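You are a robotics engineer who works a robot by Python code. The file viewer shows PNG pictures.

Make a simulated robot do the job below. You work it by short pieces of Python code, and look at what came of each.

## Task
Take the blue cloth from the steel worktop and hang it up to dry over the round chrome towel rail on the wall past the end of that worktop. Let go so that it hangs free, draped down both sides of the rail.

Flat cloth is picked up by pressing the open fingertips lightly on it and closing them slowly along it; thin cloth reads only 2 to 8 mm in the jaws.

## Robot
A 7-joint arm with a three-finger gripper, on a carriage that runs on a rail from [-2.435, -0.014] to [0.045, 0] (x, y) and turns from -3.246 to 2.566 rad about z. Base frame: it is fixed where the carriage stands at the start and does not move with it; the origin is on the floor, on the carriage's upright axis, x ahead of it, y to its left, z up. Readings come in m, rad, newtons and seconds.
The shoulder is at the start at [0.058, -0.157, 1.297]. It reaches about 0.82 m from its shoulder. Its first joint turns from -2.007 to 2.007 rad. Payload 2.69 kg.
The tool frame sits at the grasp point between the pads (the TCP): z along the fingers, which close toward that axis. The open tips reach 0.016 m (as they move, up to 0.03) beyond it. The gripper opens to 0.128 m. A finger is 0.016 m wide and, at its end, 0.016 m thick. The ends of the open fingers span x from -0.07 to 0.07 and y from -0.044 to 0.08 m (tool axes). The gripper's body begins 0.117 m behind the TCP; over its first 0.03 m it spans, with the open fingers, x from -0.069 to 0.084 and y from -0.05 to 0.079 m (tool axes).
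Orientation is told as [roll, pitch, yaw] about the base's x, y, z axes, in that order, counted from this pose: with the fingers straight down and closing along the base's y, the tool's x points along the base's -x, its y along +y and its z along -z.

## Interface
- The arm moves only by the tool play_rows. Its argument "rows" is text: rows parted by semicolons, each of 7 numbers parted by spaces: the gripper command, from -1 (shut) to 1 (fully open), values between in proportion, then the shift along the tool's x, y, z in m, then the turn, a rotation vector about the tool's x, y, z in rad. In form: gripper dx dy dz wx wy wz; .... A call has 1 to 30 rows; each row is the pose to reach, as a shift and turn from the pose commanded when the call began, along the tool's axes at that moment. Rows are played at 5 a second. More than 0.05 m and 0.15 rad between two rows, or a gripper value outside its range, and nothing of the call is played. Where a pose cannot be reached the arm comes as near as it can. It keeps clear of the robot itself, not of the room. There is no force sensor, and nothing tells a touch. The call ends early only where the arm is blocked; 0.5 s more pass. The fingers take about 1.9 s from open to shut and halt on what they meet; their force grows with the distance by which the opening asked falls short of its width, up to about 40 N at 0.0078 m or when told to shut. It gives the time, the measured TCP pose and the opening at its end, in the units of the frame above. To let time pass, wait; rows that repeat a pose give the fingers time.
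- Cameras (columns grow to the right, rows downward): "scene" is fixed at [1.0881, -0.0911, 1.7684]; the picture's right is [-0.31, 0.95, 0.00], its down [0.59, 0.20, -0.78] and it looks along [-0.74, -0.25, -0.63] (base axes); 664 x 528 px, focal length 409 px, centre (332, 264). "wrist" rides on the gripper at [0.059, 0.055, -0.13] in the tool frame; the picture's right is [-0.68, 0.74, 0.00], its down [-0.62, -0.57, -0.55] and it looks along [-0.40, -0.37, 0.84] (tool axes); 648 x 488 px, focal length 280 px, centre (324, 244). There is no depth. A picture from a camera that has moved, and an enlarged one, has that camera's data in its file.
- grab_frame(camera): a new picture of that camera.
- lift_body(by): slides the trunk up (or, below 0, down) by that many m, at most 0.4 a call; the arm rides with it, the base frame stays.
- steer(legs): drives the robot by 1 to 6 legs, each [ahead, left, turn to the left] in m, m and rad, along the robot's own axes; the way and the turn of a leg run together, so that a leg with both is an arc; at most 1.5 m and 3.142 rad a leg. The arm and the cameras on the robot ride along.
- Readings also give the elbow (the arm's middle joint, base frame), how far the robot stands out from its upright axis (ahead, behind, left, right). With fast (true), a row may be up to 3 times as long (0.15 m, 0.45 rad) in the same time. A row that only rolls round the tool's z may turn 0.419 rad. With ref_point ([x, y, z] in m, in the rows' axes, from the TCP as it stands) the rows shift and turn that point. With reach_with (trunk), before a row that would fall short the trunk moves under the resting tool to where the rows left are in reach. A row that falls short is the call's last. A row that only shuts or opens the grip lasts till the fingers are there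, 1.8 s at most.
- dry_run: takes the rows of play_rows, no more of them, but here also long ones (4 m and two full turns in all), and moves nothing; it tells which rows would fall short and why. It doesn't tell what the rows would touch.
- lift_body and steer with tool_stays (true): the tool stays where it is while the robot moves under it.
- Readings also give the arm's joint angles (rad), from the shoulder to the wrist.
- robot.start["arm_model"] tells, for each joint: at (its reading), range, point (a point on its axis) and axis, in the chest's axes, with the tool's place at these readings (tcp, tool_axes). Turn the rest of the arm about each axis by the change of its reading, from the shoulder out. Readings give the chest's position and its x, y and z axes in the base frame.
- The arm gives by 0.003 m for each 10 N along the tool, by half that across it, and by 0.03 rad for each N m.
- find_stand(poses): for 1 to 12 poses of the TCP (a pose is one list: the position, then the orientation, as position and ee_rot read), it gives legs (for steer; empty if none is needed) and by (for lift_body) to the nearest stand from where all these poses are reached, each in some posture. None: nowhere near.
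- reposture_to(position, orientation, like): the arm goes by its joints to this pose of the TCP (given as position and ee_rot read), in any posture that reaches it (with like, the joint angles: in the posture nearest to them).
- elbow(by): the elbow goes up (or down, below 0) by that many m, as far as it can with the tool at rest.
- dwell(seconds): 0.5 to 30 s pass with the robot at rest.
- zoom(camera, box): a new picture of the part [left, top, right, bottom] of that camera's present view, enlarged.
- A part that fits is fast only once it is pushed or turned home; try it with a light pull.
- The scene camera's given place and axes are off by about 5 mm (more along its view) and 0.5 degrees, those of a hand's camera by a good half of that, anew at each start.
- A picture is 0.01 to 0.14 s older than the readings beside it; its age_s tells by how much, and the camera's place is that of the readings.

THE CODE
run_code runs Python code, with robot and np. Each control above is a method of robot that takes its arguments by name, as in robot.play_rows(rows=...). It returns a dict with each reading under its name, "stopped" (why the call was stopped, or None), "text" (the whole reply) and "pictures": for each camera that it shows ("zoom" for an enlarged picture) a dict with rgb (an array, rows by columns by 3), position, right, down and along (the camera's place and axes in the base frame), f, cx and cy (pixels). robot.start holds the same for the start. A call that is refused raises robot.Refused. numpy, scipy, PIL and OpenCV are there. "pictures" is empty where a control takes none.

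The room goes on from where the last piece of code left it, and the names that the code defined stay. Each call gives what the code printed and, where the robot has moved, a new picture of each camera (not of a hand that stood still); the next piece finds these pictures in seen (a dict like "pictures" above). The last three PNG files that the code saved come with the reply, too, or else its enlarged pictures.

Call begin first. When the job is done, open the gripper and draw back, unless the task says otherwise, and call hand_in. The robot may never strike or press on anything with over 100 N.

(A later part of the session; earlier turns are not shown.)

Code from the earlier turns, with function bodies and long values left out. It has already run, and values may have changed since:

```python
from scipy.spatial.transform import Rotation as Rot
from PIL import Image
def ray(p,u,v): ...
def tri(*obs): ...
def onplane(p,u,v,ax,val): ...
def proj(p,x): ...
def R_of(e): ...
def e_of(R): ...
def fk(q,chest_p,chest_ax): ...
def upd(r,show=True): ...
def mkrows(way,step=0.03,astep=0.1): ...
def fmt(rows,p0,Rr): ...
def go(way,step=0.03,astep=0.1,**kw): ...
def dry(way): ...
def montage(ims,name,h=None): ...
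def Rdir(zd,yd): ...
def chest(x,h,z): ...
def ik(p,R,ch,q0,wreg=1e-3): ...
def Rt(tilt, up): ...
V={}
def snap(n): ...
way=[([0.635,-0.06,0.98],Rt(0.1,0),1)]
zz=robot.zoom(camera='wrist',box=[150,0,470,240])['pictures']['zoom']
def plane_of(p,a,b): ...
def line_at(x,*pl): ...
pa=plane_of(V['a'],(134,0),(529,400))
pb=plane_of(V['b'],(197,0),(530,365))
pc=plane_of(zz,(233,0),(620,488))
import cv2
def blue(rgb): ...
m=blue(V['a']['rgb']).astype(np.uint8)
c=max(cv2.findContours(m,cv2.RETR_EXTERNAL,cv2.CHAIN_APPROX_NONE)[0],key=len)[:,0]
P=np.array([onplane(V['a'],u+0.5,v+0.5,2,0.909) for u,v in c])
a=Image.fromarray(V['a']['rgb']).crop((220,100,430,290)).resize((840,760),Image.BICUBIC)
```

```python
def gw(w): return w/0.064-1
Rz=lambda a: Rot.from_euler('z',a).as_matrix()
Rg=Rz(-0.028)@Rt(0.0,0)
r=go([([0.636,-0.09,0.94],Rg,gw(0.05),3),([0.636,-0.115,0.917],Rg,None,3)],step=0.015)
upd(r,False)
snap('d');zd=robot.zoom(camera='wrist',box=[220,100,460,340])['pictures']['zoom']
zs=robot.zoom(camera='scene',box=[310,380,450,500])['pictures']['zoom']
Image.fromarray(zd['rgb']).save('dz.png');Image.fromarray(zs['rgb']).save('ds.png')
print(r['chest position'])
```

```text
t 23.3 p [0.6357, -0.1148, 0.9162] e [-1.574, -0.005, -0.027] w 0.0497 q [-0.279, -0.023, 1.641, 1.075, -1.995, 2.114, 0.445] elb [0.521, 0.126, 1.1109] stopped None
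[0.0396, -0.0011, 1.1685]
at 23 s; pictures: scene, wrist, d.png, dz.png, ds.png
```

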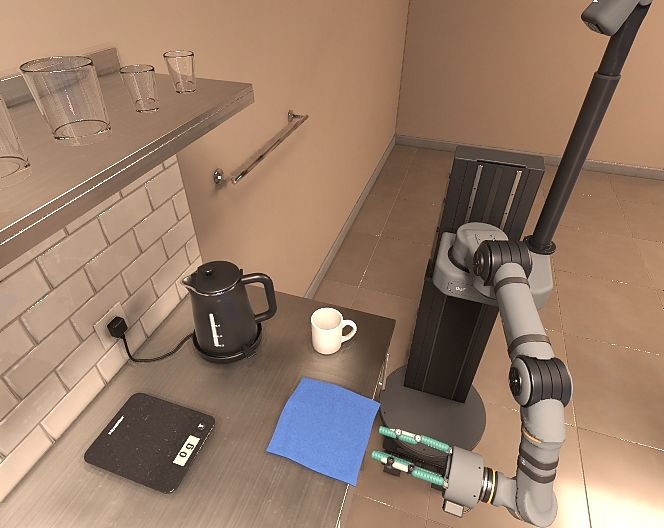

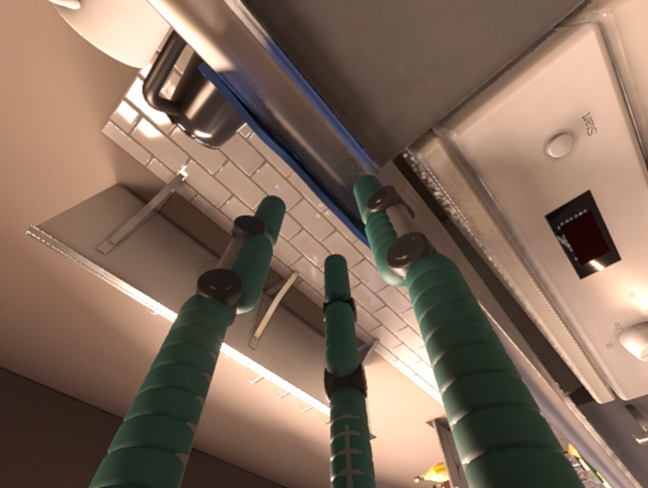

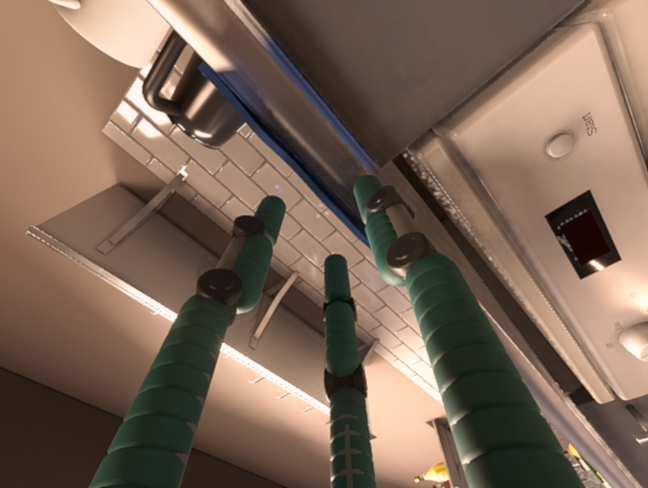

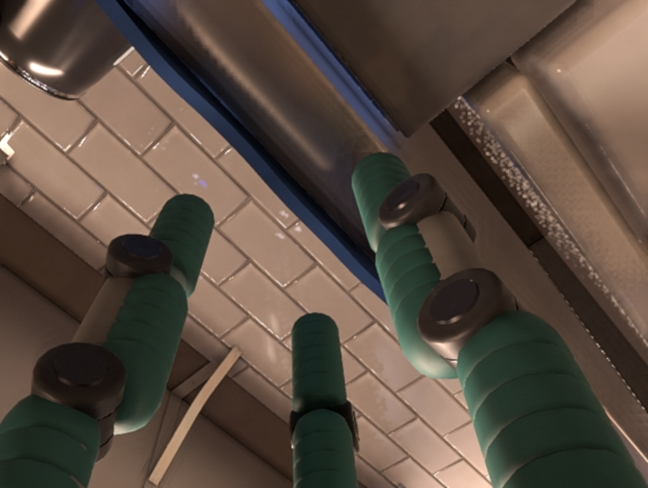

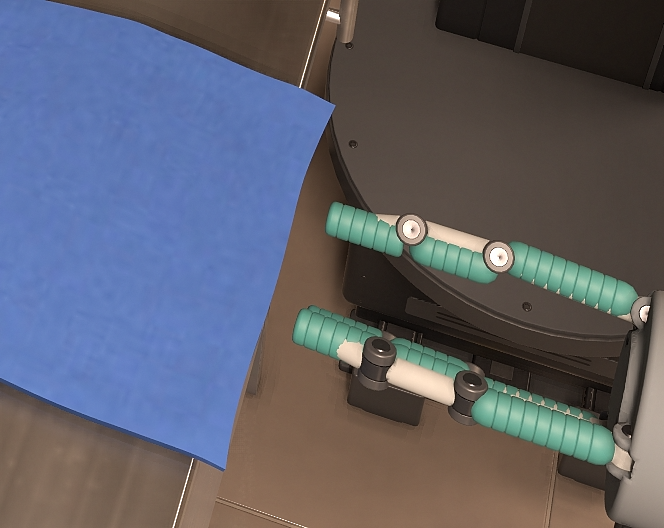

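```python
print('tips',onplane(zs,328,216,2,0.9326),onplane(zs,295,323,2,0.9326))
print('cloth edge',[onplane(zs,*uv,2,0.915) for uv in [(334,104),(294,210),(279,265),(265,320),(226,465)]])
print('top edge',onplane(zs,302,87,2,0.909),onplane(zs,193,460,2,0.909))
print('front face', onplane(zs,313,93,2,0.88),onplane(zs,220,470,2,0.88))
for nm,pt in [('upper1',[0.636-0.0285,-0.144,0.9326]),('upper2',[0.636+0.0285,-0.146,0.9326]),('lower',[0.635,-0.145,0.8833])]:
    print(nm,proj(zs,pt),proj(zd,pt))
print([ (proj(zd,[x,-0.178,0.909]).round(),proj(zd,[x,-0.178,0.879]).round(),proj(zd,[x,-0.163,0.917]).round()) for x in [0.58,0.61,0.64,0.67]])
```

```text
tips [ 0.6116 -0.1413  0.9326] [ 0.6687 -0.1438  0.9326]
cloth edge [array([ 0.5387, -0.1539,  0.915 ]), array([ 0.6038, -0.1594,  0.915 ]), array([ 0.6342, -0.1594,  0.915 ]), array([ 0.663 , -0.1589,  0.915 ]), array([ 0.733 , -0.1587,  0.915 ])]
top edge [ 0.5302 -0.173   0.909 ] [ 0.7331 -0.1741  0.909 ]
front face [ 0.5131 -0.1691  0.88  ] [ 0.7215 -0.1635  0.88  ]
upper1 [324.5689 207.1075] [186.1315 200.2001]
upper2 [292.5834 313.1728] [310.3133 311.3362]
lower [302.9978 307.3892] [368.5227 158.0531]
[(array([190.,  54.]), array([256., -18.]), array([164.,  82.])), (array([255., 123.]), array([321.,  60.]), array([234., 152.])), (array([313., 184.]), array([379., 128.]), array([296., 215.])), (array([365., 239.]), array([430., 189.]), array([352., 271.]))]
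at 23 s; pictures: none, as the robot has not moved
```

```python
def look(box_w=[220,100,460,340],box_s=[260,360,450,510]):
    a=robot.zoom(camera='wrist',box=box_w)['pictures']['zoom'];b=robot.zoom(camera='scene',box=box_s)['pictures']['zoom'];return a,b
r=go([([0.635,-0.144,0.918],Rg,None,4)],step=0.008)
a1,b1=look()
r=go([(None,None,-1,10),(None,None,-1,3)])
a2,b2=look()
montage([a1['rgb'],b1['rgb']],'m1.png');montage([a2['rgb'],b2['rgb']],'m2.png')
```

```text
t 24.4 p [0.6358, -0.1442, 0.9179] e [-1.569, 0.009, -0.026] w 0.0497 q [-0.236, -0.014, 1.602, 1.169, -2.002, 2.049, 0.515] elb [0.5278, 0.1088, 1.1245] stopped None
t 38.4 p [0.6365, -0.1445, 0.919] e [-1.569, 0.007, -0.026] w 0.0064 q [-0.236, -0.014, 1.6, 1.169, -2.0, 2.051, 0.515] elb [0.5294, 0.1102, 1.1233] stopped None
at 38 s; pictures: scene, wrist, m1.png, m2.png
```

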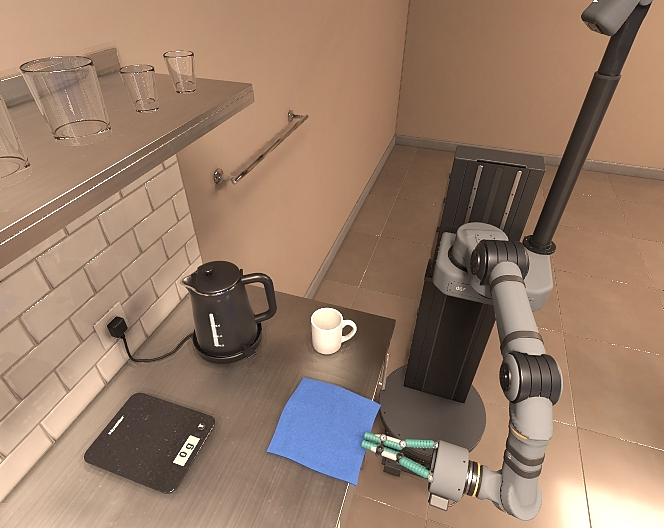

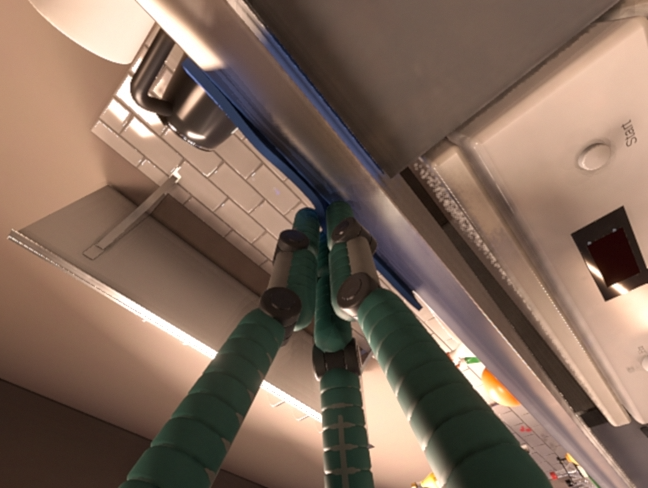

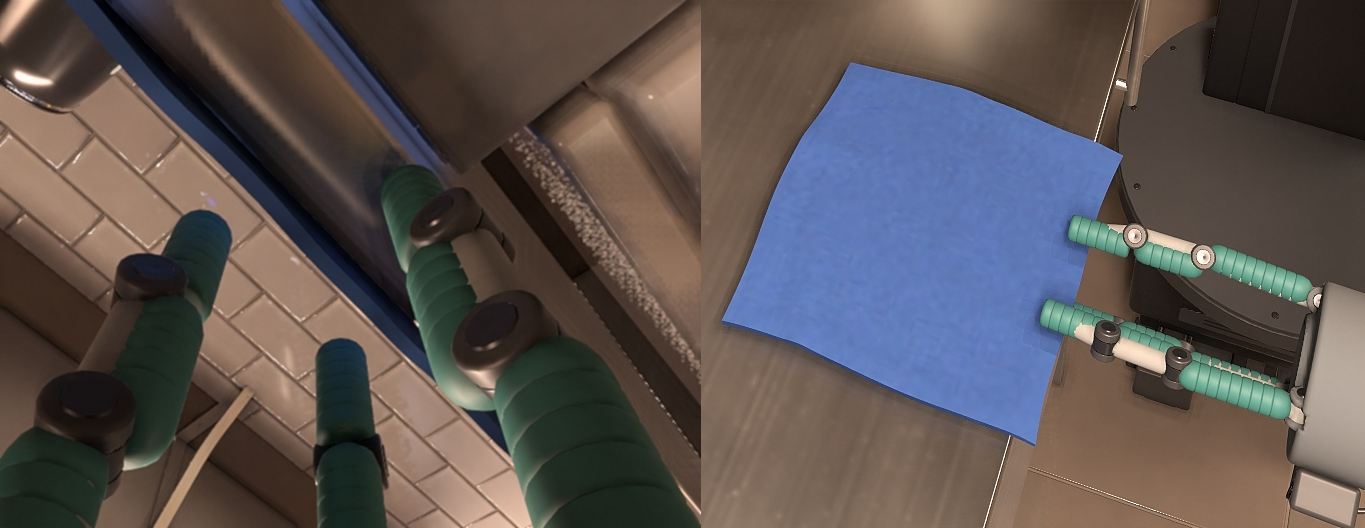

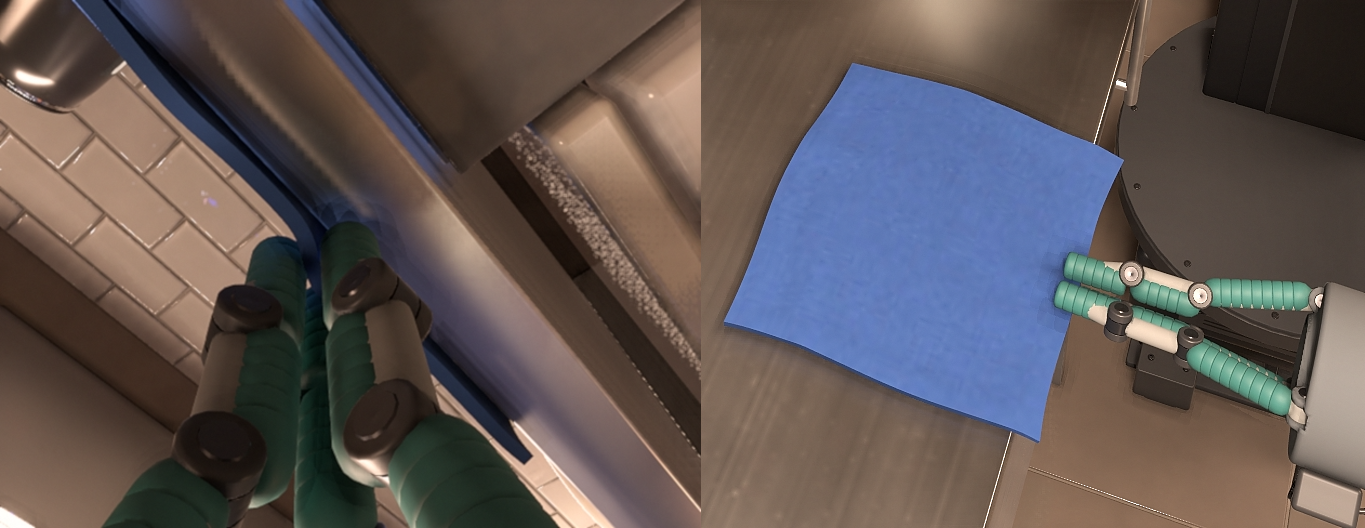

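```python
r=go([([0.6355,-0.126,0.918],Rg,-1,6)])
a1,b1=look()
r=go([(None,None,gw(0.04),1),(None,None,None,1)])
a2,b2=look()
montage([a1['rgb'],b1['rgb']],'m1.png');montage([a2['rgb'],b2['rgb']],'m2.png')
```

```text
t 40.0 p [0.6344, -0.1246, 0.9182] e [-1.569, 0.007, -0.026] w 0.0064 q [-0.262, -0.024, 1.613, 1.133, -1.988, 2.08, 0.478] elb [0.525, 0.1226, 1.1208] stopped None
t 41.9 p [0.6344, -0.1251, 0.9181] e [-1.569, 0.007, -0.026] w 0.0398 q [-0.26, -0.024, 1.613, 1.133, -1.988, 2.08, 0.478] elb [0.525, 0.1226, 1.1208] stopped None
at 42 s; pictures: scene, wrist, m1.png, m2.png
```

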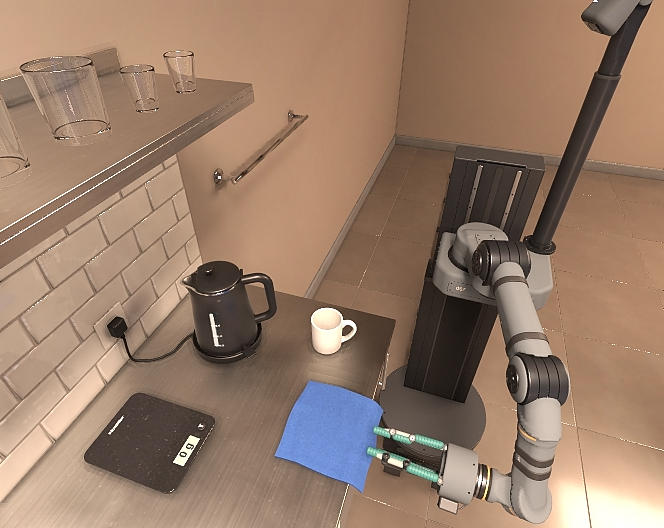

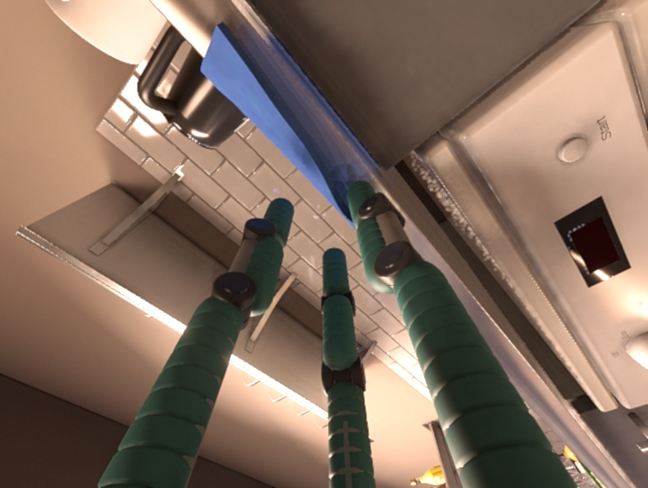

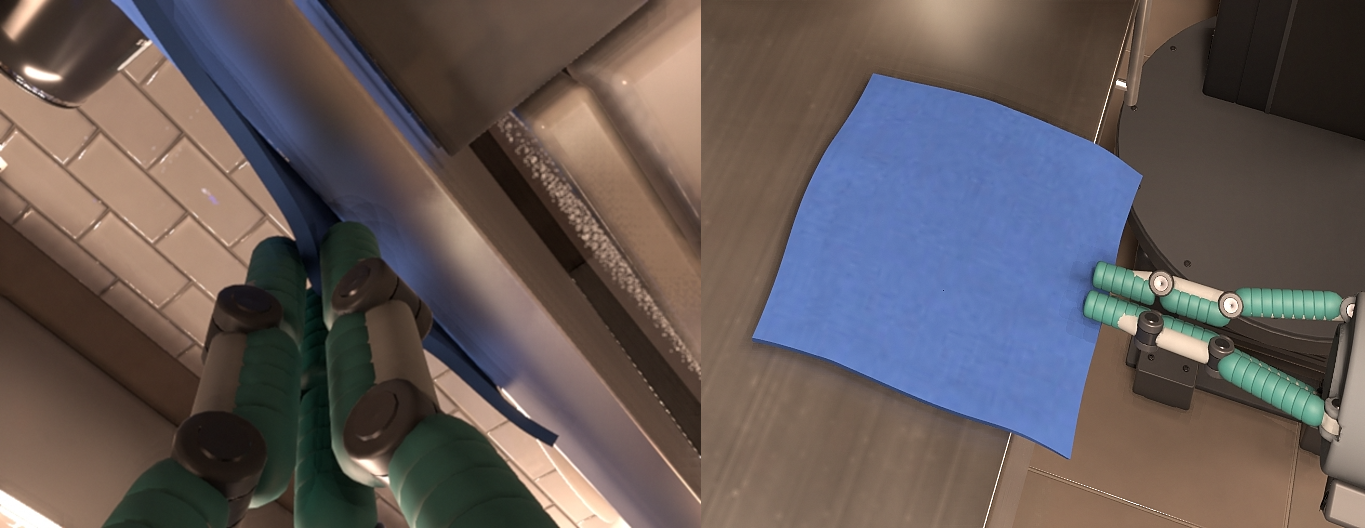

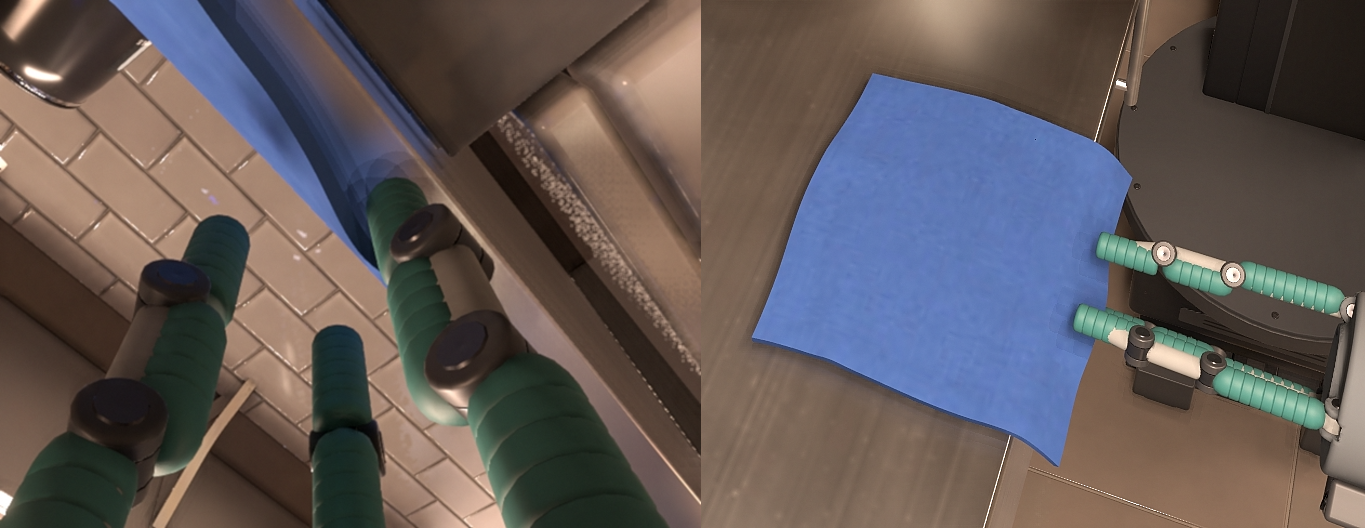

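```python
r=go([(None,None,gw(0.085),1),(None,None,None,1)])
a1,b1=look()
r=go([([0.635,-0.144,0.918],Rg,None,6)])
a2,b2=look()
montage([a1['rgb'],b1['rgb']],'m1.png');montage([a2['rgb'],b2['rgb']],'m2.png')
```

```text
t 43.1 p [0.6344, -0.1251, 0.9181] e [-1.569, 0.007, -0.026] w 0.0848 q [-0.26, -0.024, 1.613, 1.133, -1.988, 2.08, 0.478] elb [0.525, 0.1226, 1.1208] stopped None
t 44.7 p [0.6335, -0.1442, 0.9186] e [-1.569, 0.009, -0.026] w 0.0848 q [-0.236, -0.017, 1.6, 1.175, -1.998, 2.051, 0.52] elb [0.5299, 0.107, 1.1236] stopped None
at 45 s; pictures: scene, wrist, m1.png, m2.png
```

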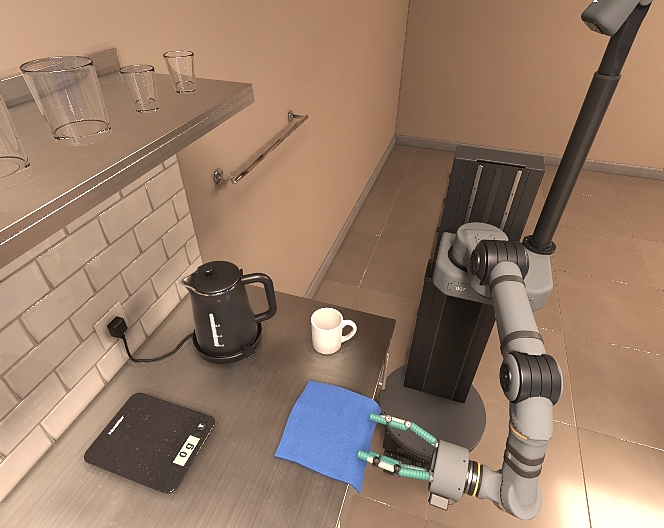

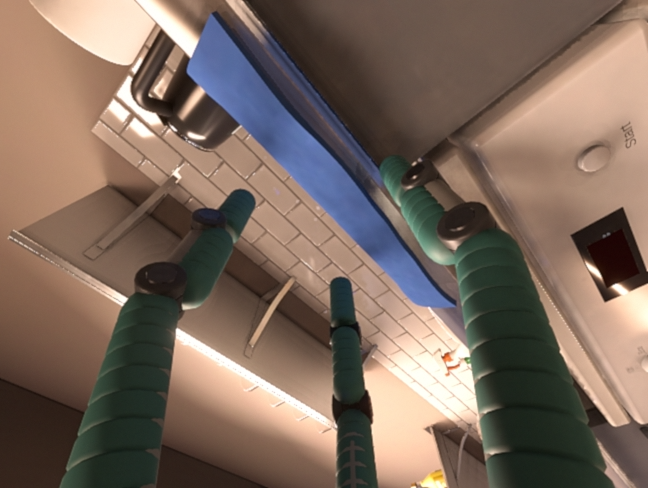

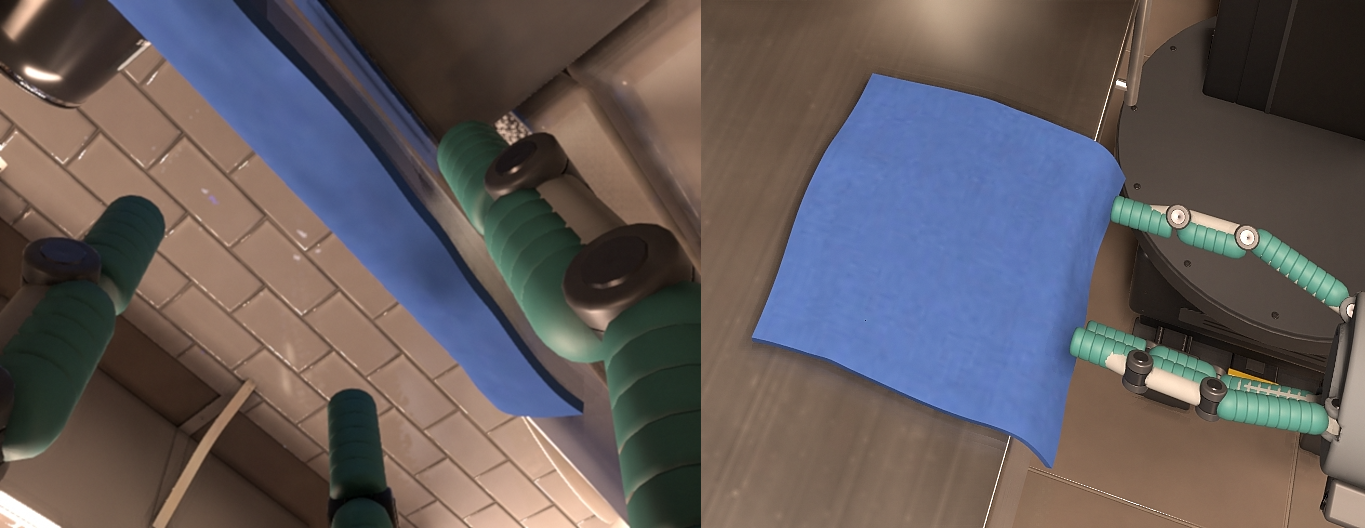

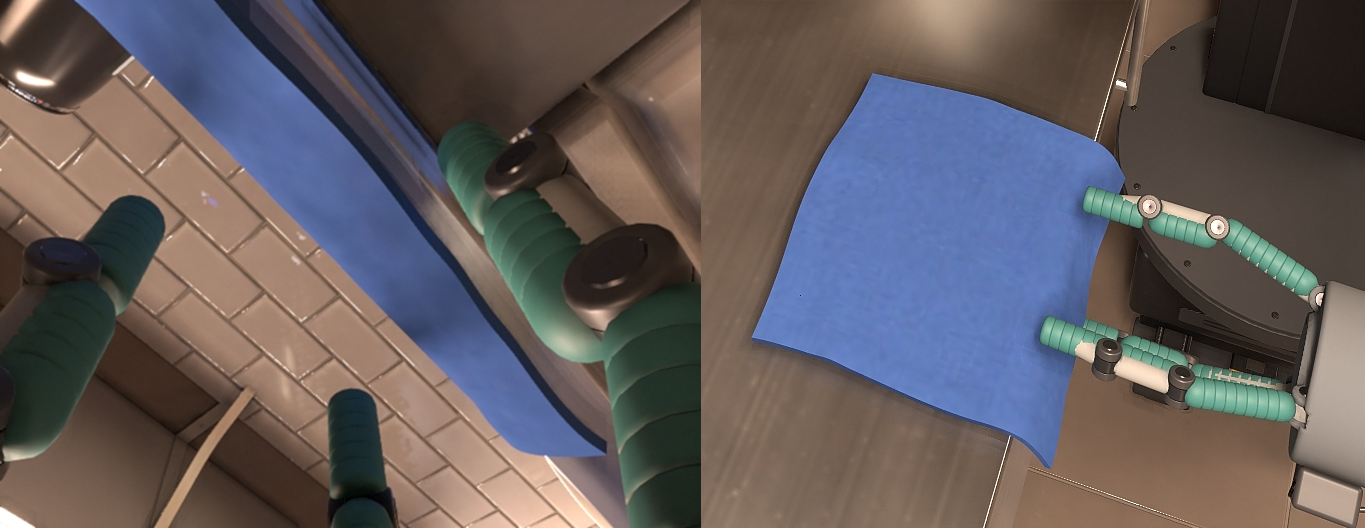

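```python
r=go([(None,None,gw(0.035),4)])
a1,b1=look()
r=go([(None,None,-1,4),(None,None,-1,1)])
a2,b2=look()
montage([a1['rgb'],b1['rgb']],'m1.png');montage([a2['rgb'],b2['rgb']],'m2.png')
```

```text
t 46.4 p [0.6335, -0.1443, 0.9186] e [-1.569, 0.009, -0.026] w 0.0344 q [-0.234, -0.017, 1.6, 1.176, -1.998, 2.051, 0.52] elb [0.5299, 0.107, 1.1236] stopped None
t 57.7 p [0.6334, -0.1443, 0.9186] e [-1.57, 0.009, -0.026] w 0.0065 q [-0.234, -0.017, 1.6, 1.175, -1.998, 2.051, 0.52] elb [0.5299, 0.107, 1.1236] stopped None
at 58 s; pictures: scene, wrist, m1.png, m2.png
```

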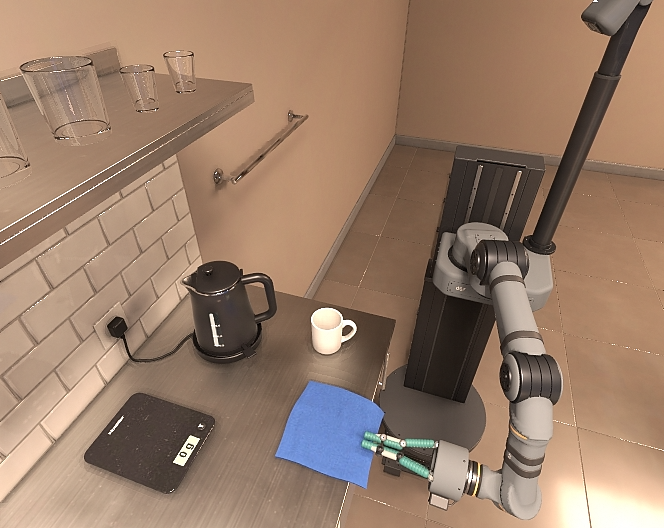

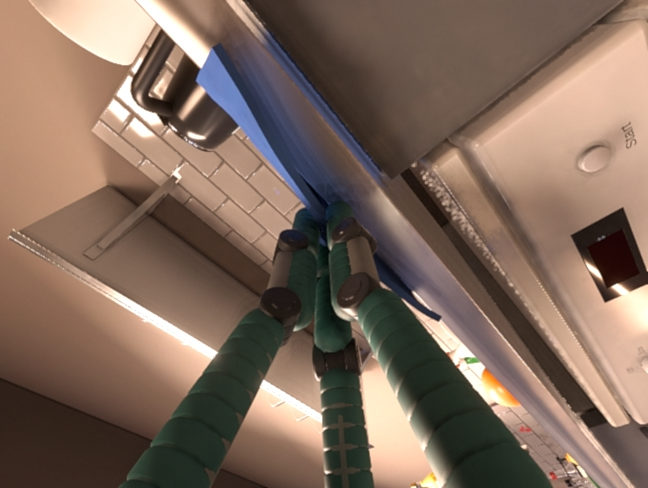

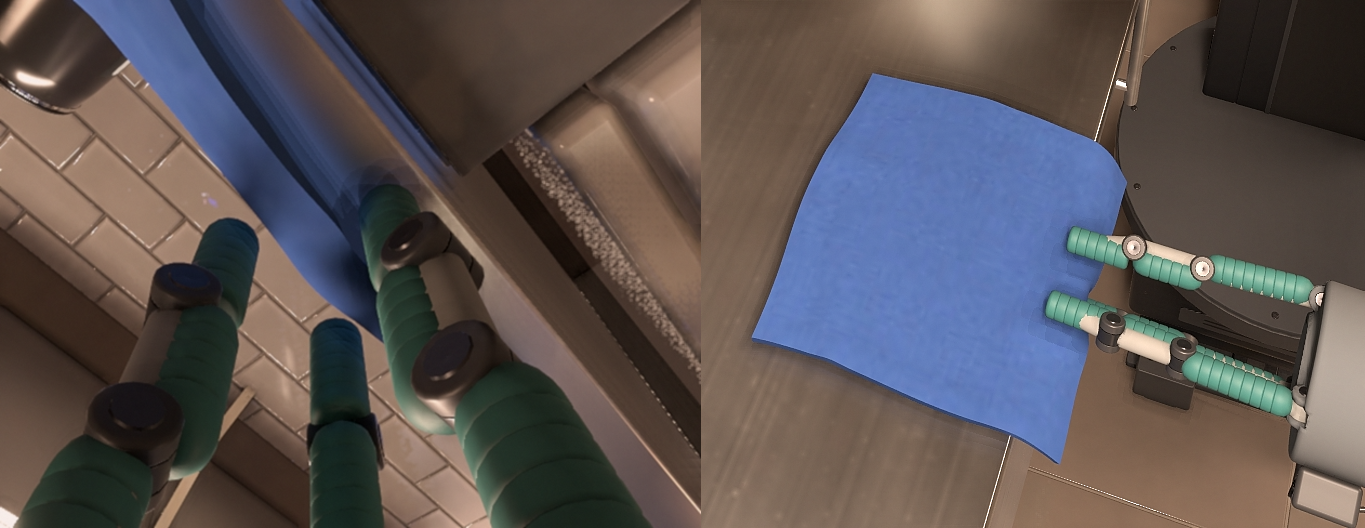

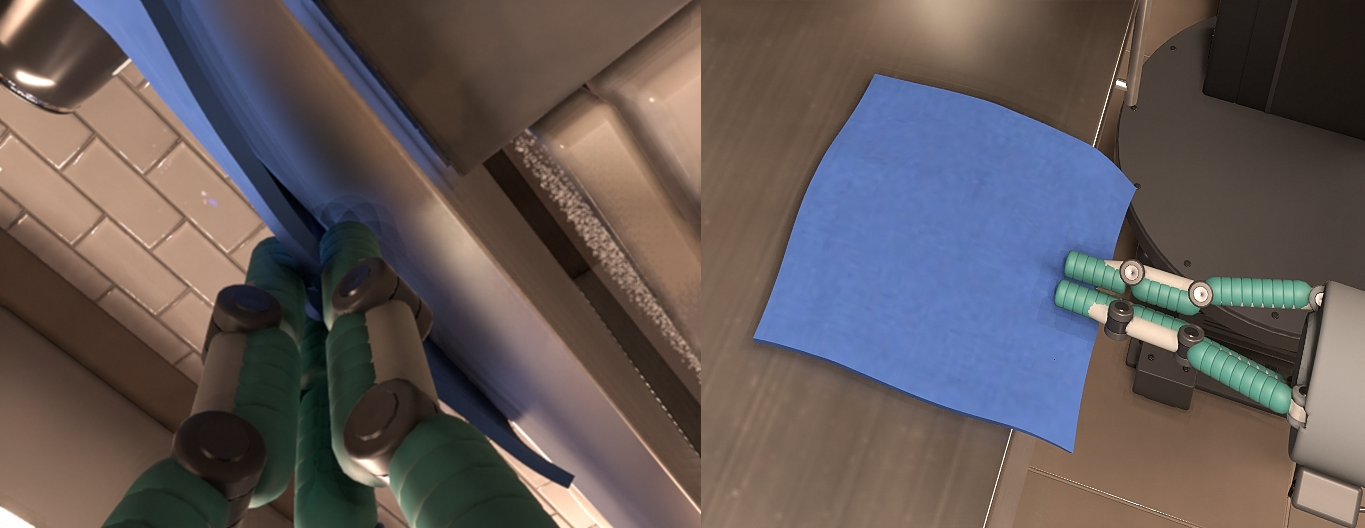

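```python
way=[([0.635,-0.15,0.95],Rt(0.15,0),-1,3),([0.635,-0.19,1.04],Rt(0.6,0),-1),([0.635,-0.24,1.17],Rt(1.15,0),-1)]
dry(way)
r=go(way,step=0.012,astep=0.06)
a2,b2=look([0,0,648,488],[230,330,450,510])
Image.fromarray(b2['rgb']).save('m1.png')
```

```text
every row is in reach
t 63.0 p [0.635, -0.2395, 1.1691] e [-0.417, 0.005, -0.006] w 0.0065 q [0.164, 0.093, 0.463, 1.192, -0.916, 1.672, -0.703] elb [0.41, -0.0631, 1.4084] stopped None
at 64 s; pictures: scene, wrist, m1.png
```

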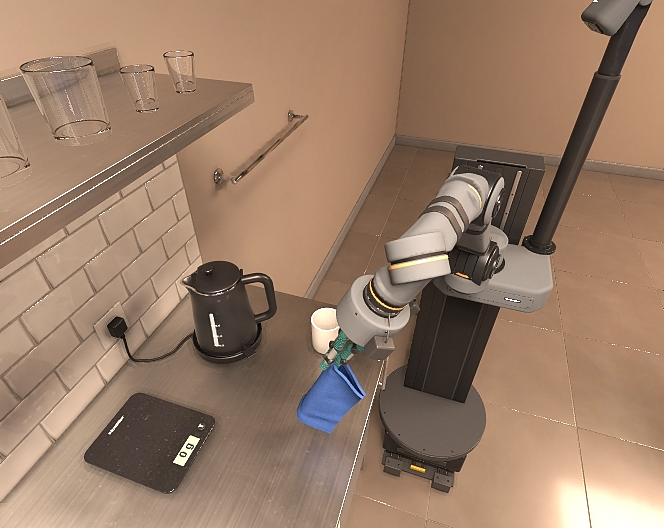

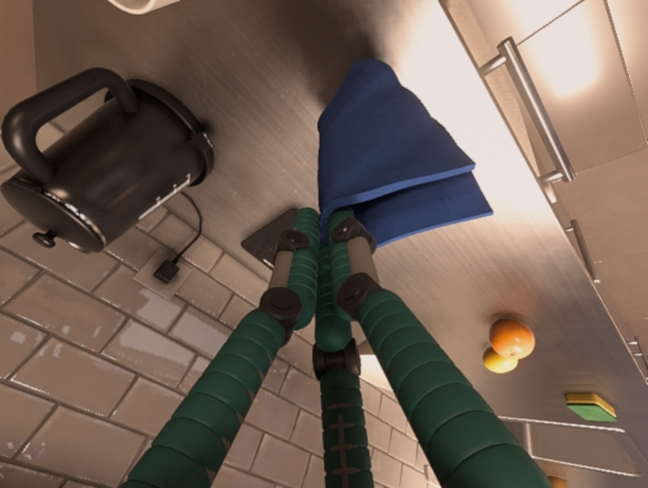

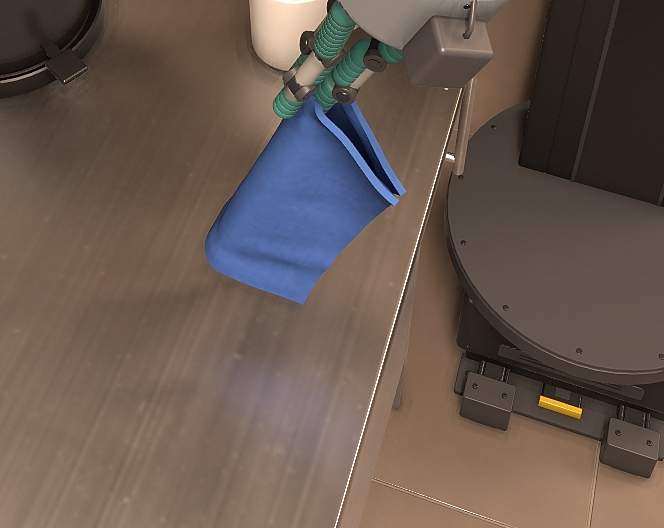

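```python
ims=[];wi=[]
for t in [1.57,1.85]:
    way=[([0.61,-0.25,1.16],Rt(t,0),-1)]
    r=go(way,step=0.012,astep=0.06)
    a2,b2=look([0,0,648,488],[230,310,450,490]);ims.append(b2['rgb']);wi.append(a2['rgb'])
montage(ims,'m1.png');montage(wi,'m2.png')
```

```text
t 67.0 p [0.6114, -0.2502, 1.1615] e [0.002, 0.006, -0.003] w 0.0059 q [0.384, 0.096, 0.569, 0.934, -0.672, 2.018, -1.148] elb [0.4049, -0.1438, 1.3907] stopped None
t 68.9 p [0.6117, -0.2485, 1.1587] e [0.278, 0.005, 0.001] w 0.0059 q [0.579, -0.016, 0.826, 0.494, -0.798, 2.581, -1.531] elb [0.426, -0.2098, 1.3357] stopped None
at 70 s; pictures: scene, wrist, m1.png, m2.png
```

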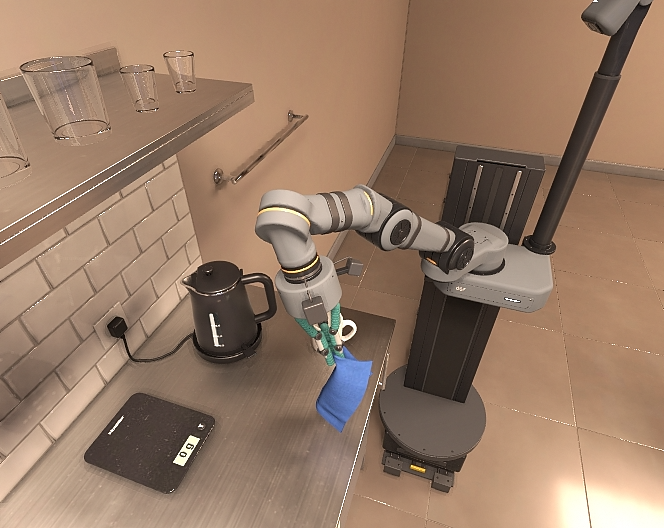

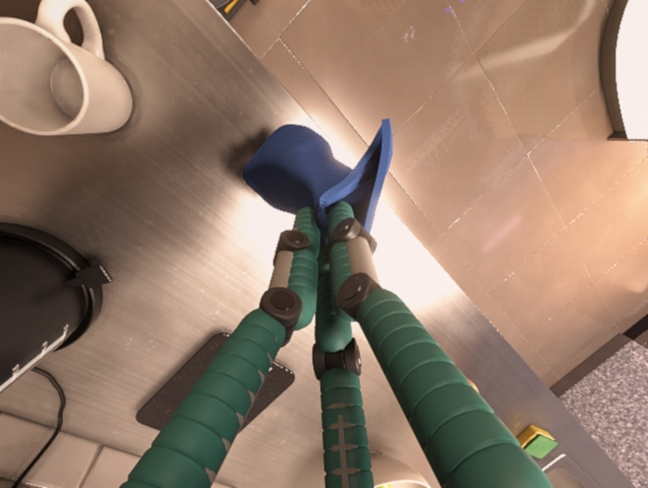

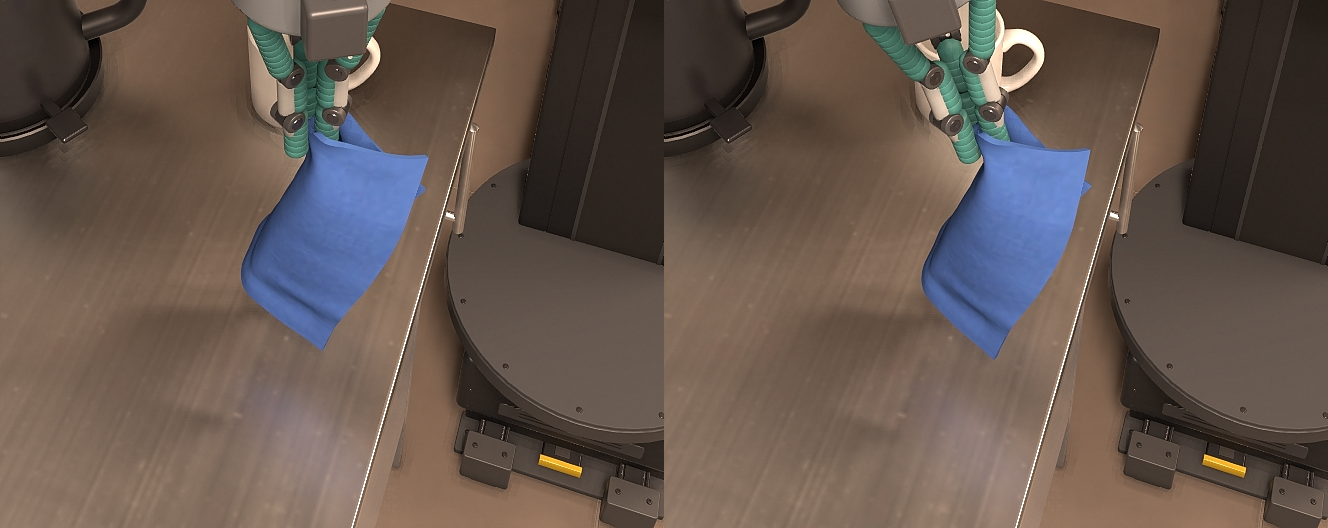

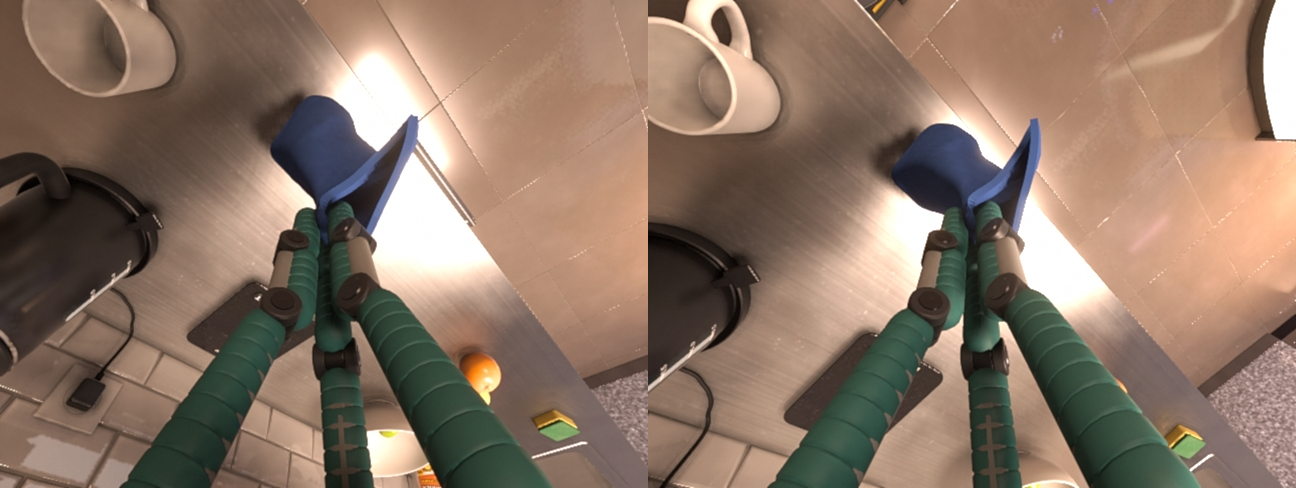

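```python
Rv=Rt(np.pi/2,0)
r=go([([0.62,-0.25,1.17],Rv,-1)],step=0.012,astep=0.06)
way=[(None,Rv@Rz(a),-1) for a in np.linspace(0,np.pi,5)[1:]]
print(np.abs(way[-1][1]-Rt(np.pi/2,1)).max())
dry(way)
r=go(way,astep=0.12)
ims=[];wi=[]
for t in [1.1,0.7]:
    way=[([0.62,-0.25,1.17],Rt(t,1),-1)]
    r=go(way,step=0.012,astep=0.06)
    a2,b2=look([0,0,648,488],[220,310,440,490]);ims.append(b2['rgb']);wi.append(a2['rgb'])
montage(ims,'m1.png');montage(wi,'m2.png')
```

```text
t 73.4 p [0.6193, -0.2507, 1.1703] e [0.0, 0.006, -0.003] w 0.0059 q [0.438, 0.012, 0.63, 0.782, -0.752, 2.155, -1.194] elb [0.4186, -0.1511, 1.3779] stopped None
1.2246467991473532e-16
every row is in reach
t 79.8 p [0.6206, -0.2497, 1.1693] e [-0.004, -0.004, 3.14] w 0.0047 q [0.021, 0.574, 0.826, 0.394, -0.983, 2.498, 1.567] elb [0.4505, -0.1354, 1.3372] stopped None
t 82.0 p [0.621, -0.2488, 1.1712] e [0.471, -0.007, 3.138] w 0.0052 q [-0.679, 1.183, 0.935, 0.278, -1.119, 2.075, 1.838] elb [0.4415, -0.0204, 1.3047] stopped None
t 84.6 p [0.6226, -0.2505, 1.1693] e [0.874, -0.006, -3.137] w 0.0063 q [-1.14, 1.511, 1.08, 0.281, -1.333, 1.721, 2.208] elb [0.4155, 0.0453, 1.2688] stopped None
at 85 s; pictures: scene, wrist, m1.png, m2.png
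```

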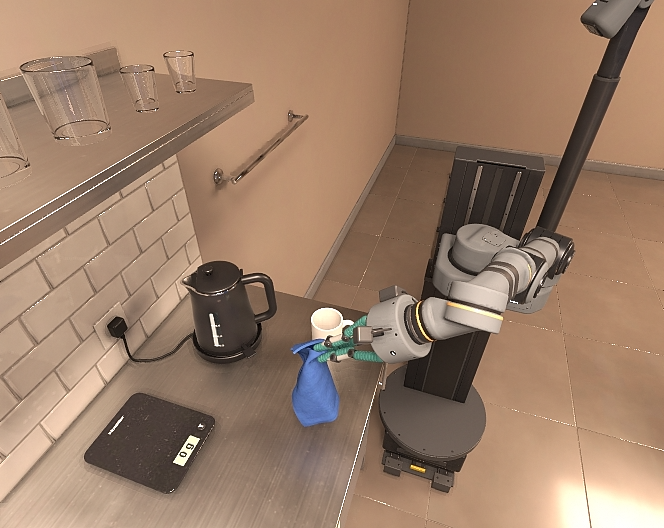

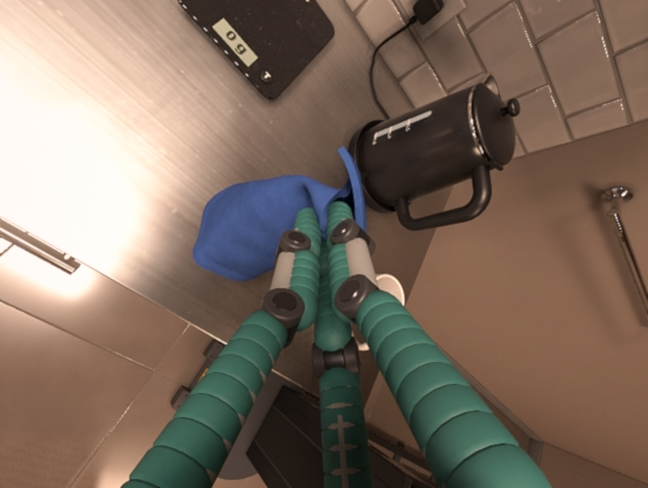

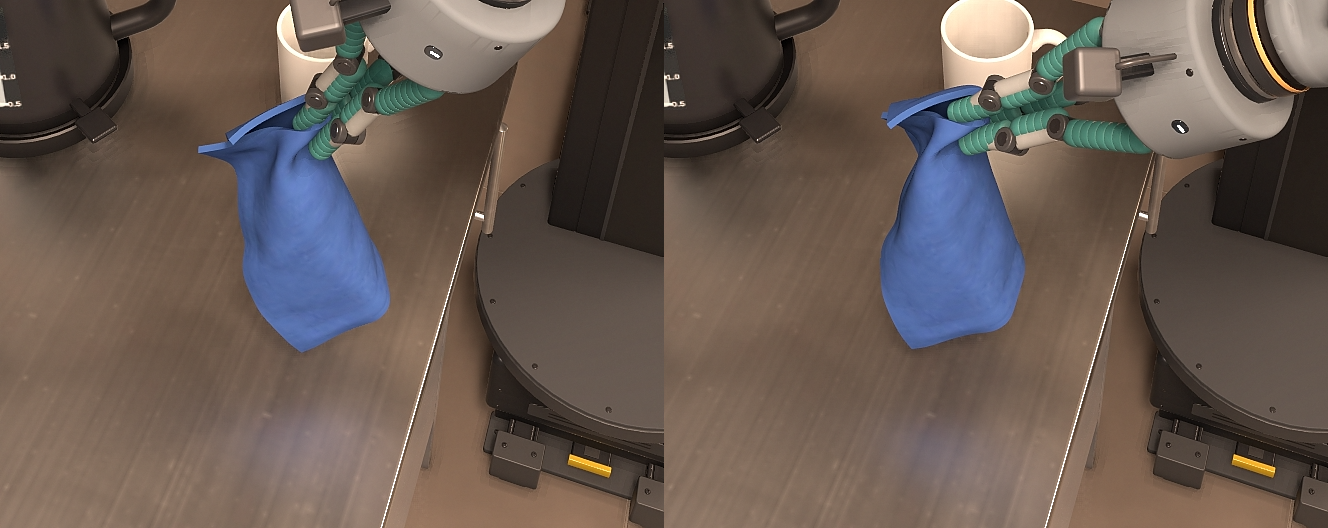

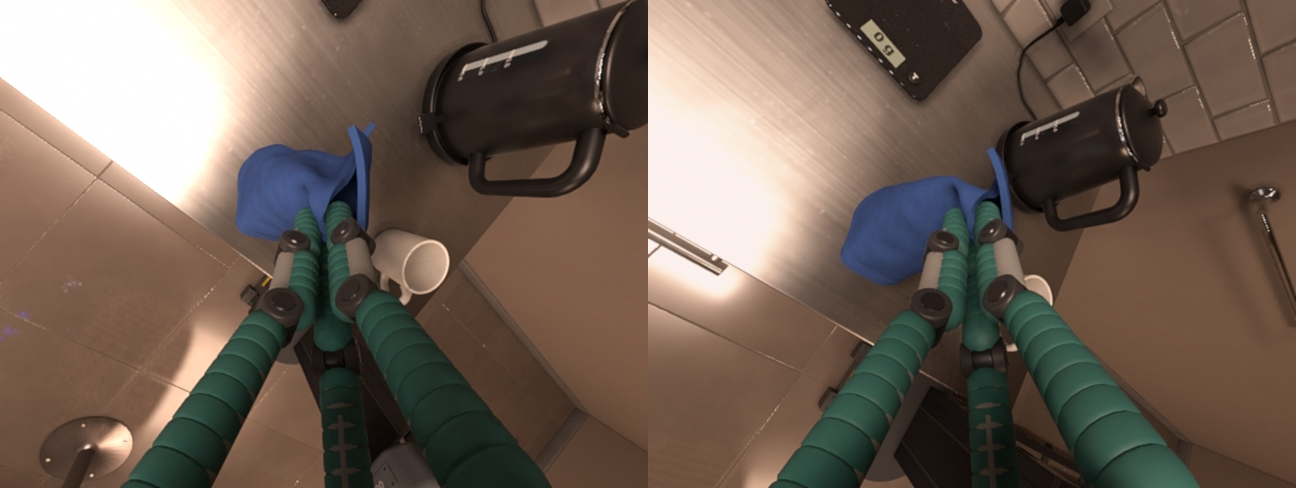

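```python
way=[([0.62,-0.32,1.14],Rt(0.7,1),-1),([0.62,-0.31,1.09],Rt(0.6,1),-1),([0.62,-0.26,1.03],Rt(0.45,1),-1),([0.62,-0.20,0.975],Rt(0.25,1),-1),([0.62,-0.15,0.945],Rt(0.05,1),-1)]
dry(way)
r=go(way,step=0.012,astep=0.05)
a2,b2=look([0,0,648,488],[230,340,440,510]);Image.fromarray(b2['rgb']).save('m1.png')
```

```text
every row is in reach
t 95.7 p [0.6193, -0.1592, 0.9516] e [1.479, -0.008, 3.137] w 0.006 q [-1.339, 1.407, 1.901, 0.103, -2.068, 1.778, 3.009] elb [0.3958, 0.1372, 1.0424] stopped None
t 96.6 p [0.6184, -0.1502, 0.9442] e [1.514, -0.006, 3.136] w 0.0054 q [-1.333, 1.381, 1.909, 0.112, -2.112, 1.824, 3.011] elb [0.3966, 0.1403, 1.0287] stopped None
at 97 s; pictures: scene, wrist, m1.png
```

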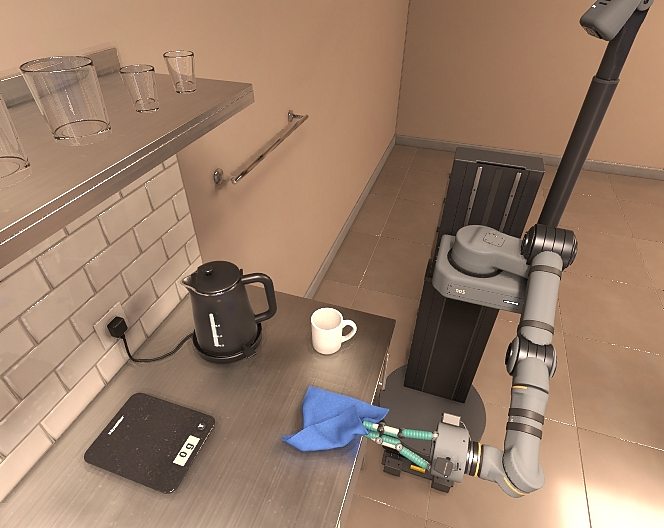

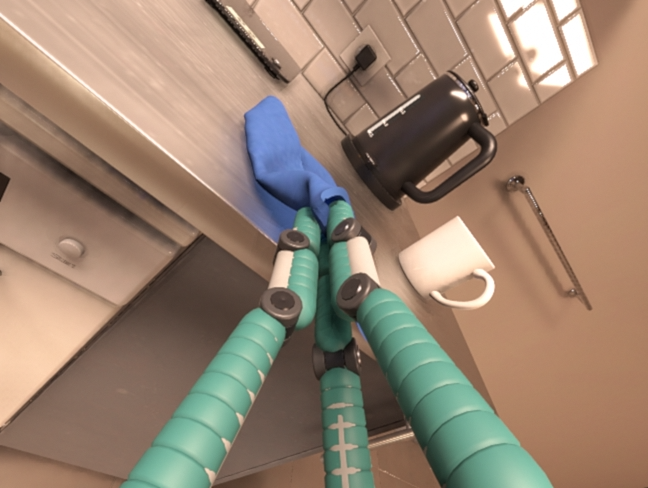

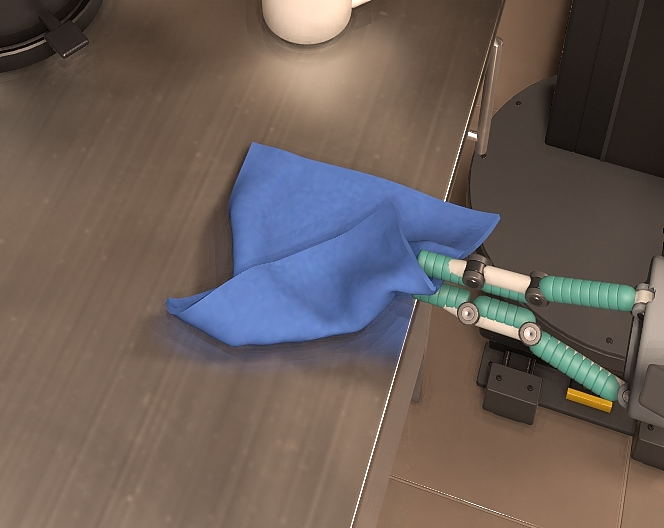

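```python
ims=[]
for a in [-0.6,-1.1]:
    r=go([([0.62,-0.15,0.945],Rt(0.05,1)@Rz(a),-1)],astep=0.15)
    a2,b2=look([0,0,648,488],[230,340,440,510]);ims.append(b2['rgb'])
montage(ims,'m1.png')
```

```text
t 102.4 p [0.6181, -0.149, 0.9454] e [1.501, -0.607, -3.101] w 0.0038 q [-1.321, 1.367, 1.827, 0.34, -2.117, 1.813, 2.559] elb [0.4071, 0.1395, 1.063] stopped None
t 104.4 p [0.617, -0.1497, 0.9466] e [1.441, -1.102, -3.034] w 0.0058 q [-1.286, 1.328, 1.744, 0.525, -2.121, 1.822, 2.161] elb [0.4189, 0.1387, 1.0815] stopped None
at 105 s; pictures: scene, wrist, m1.png
```

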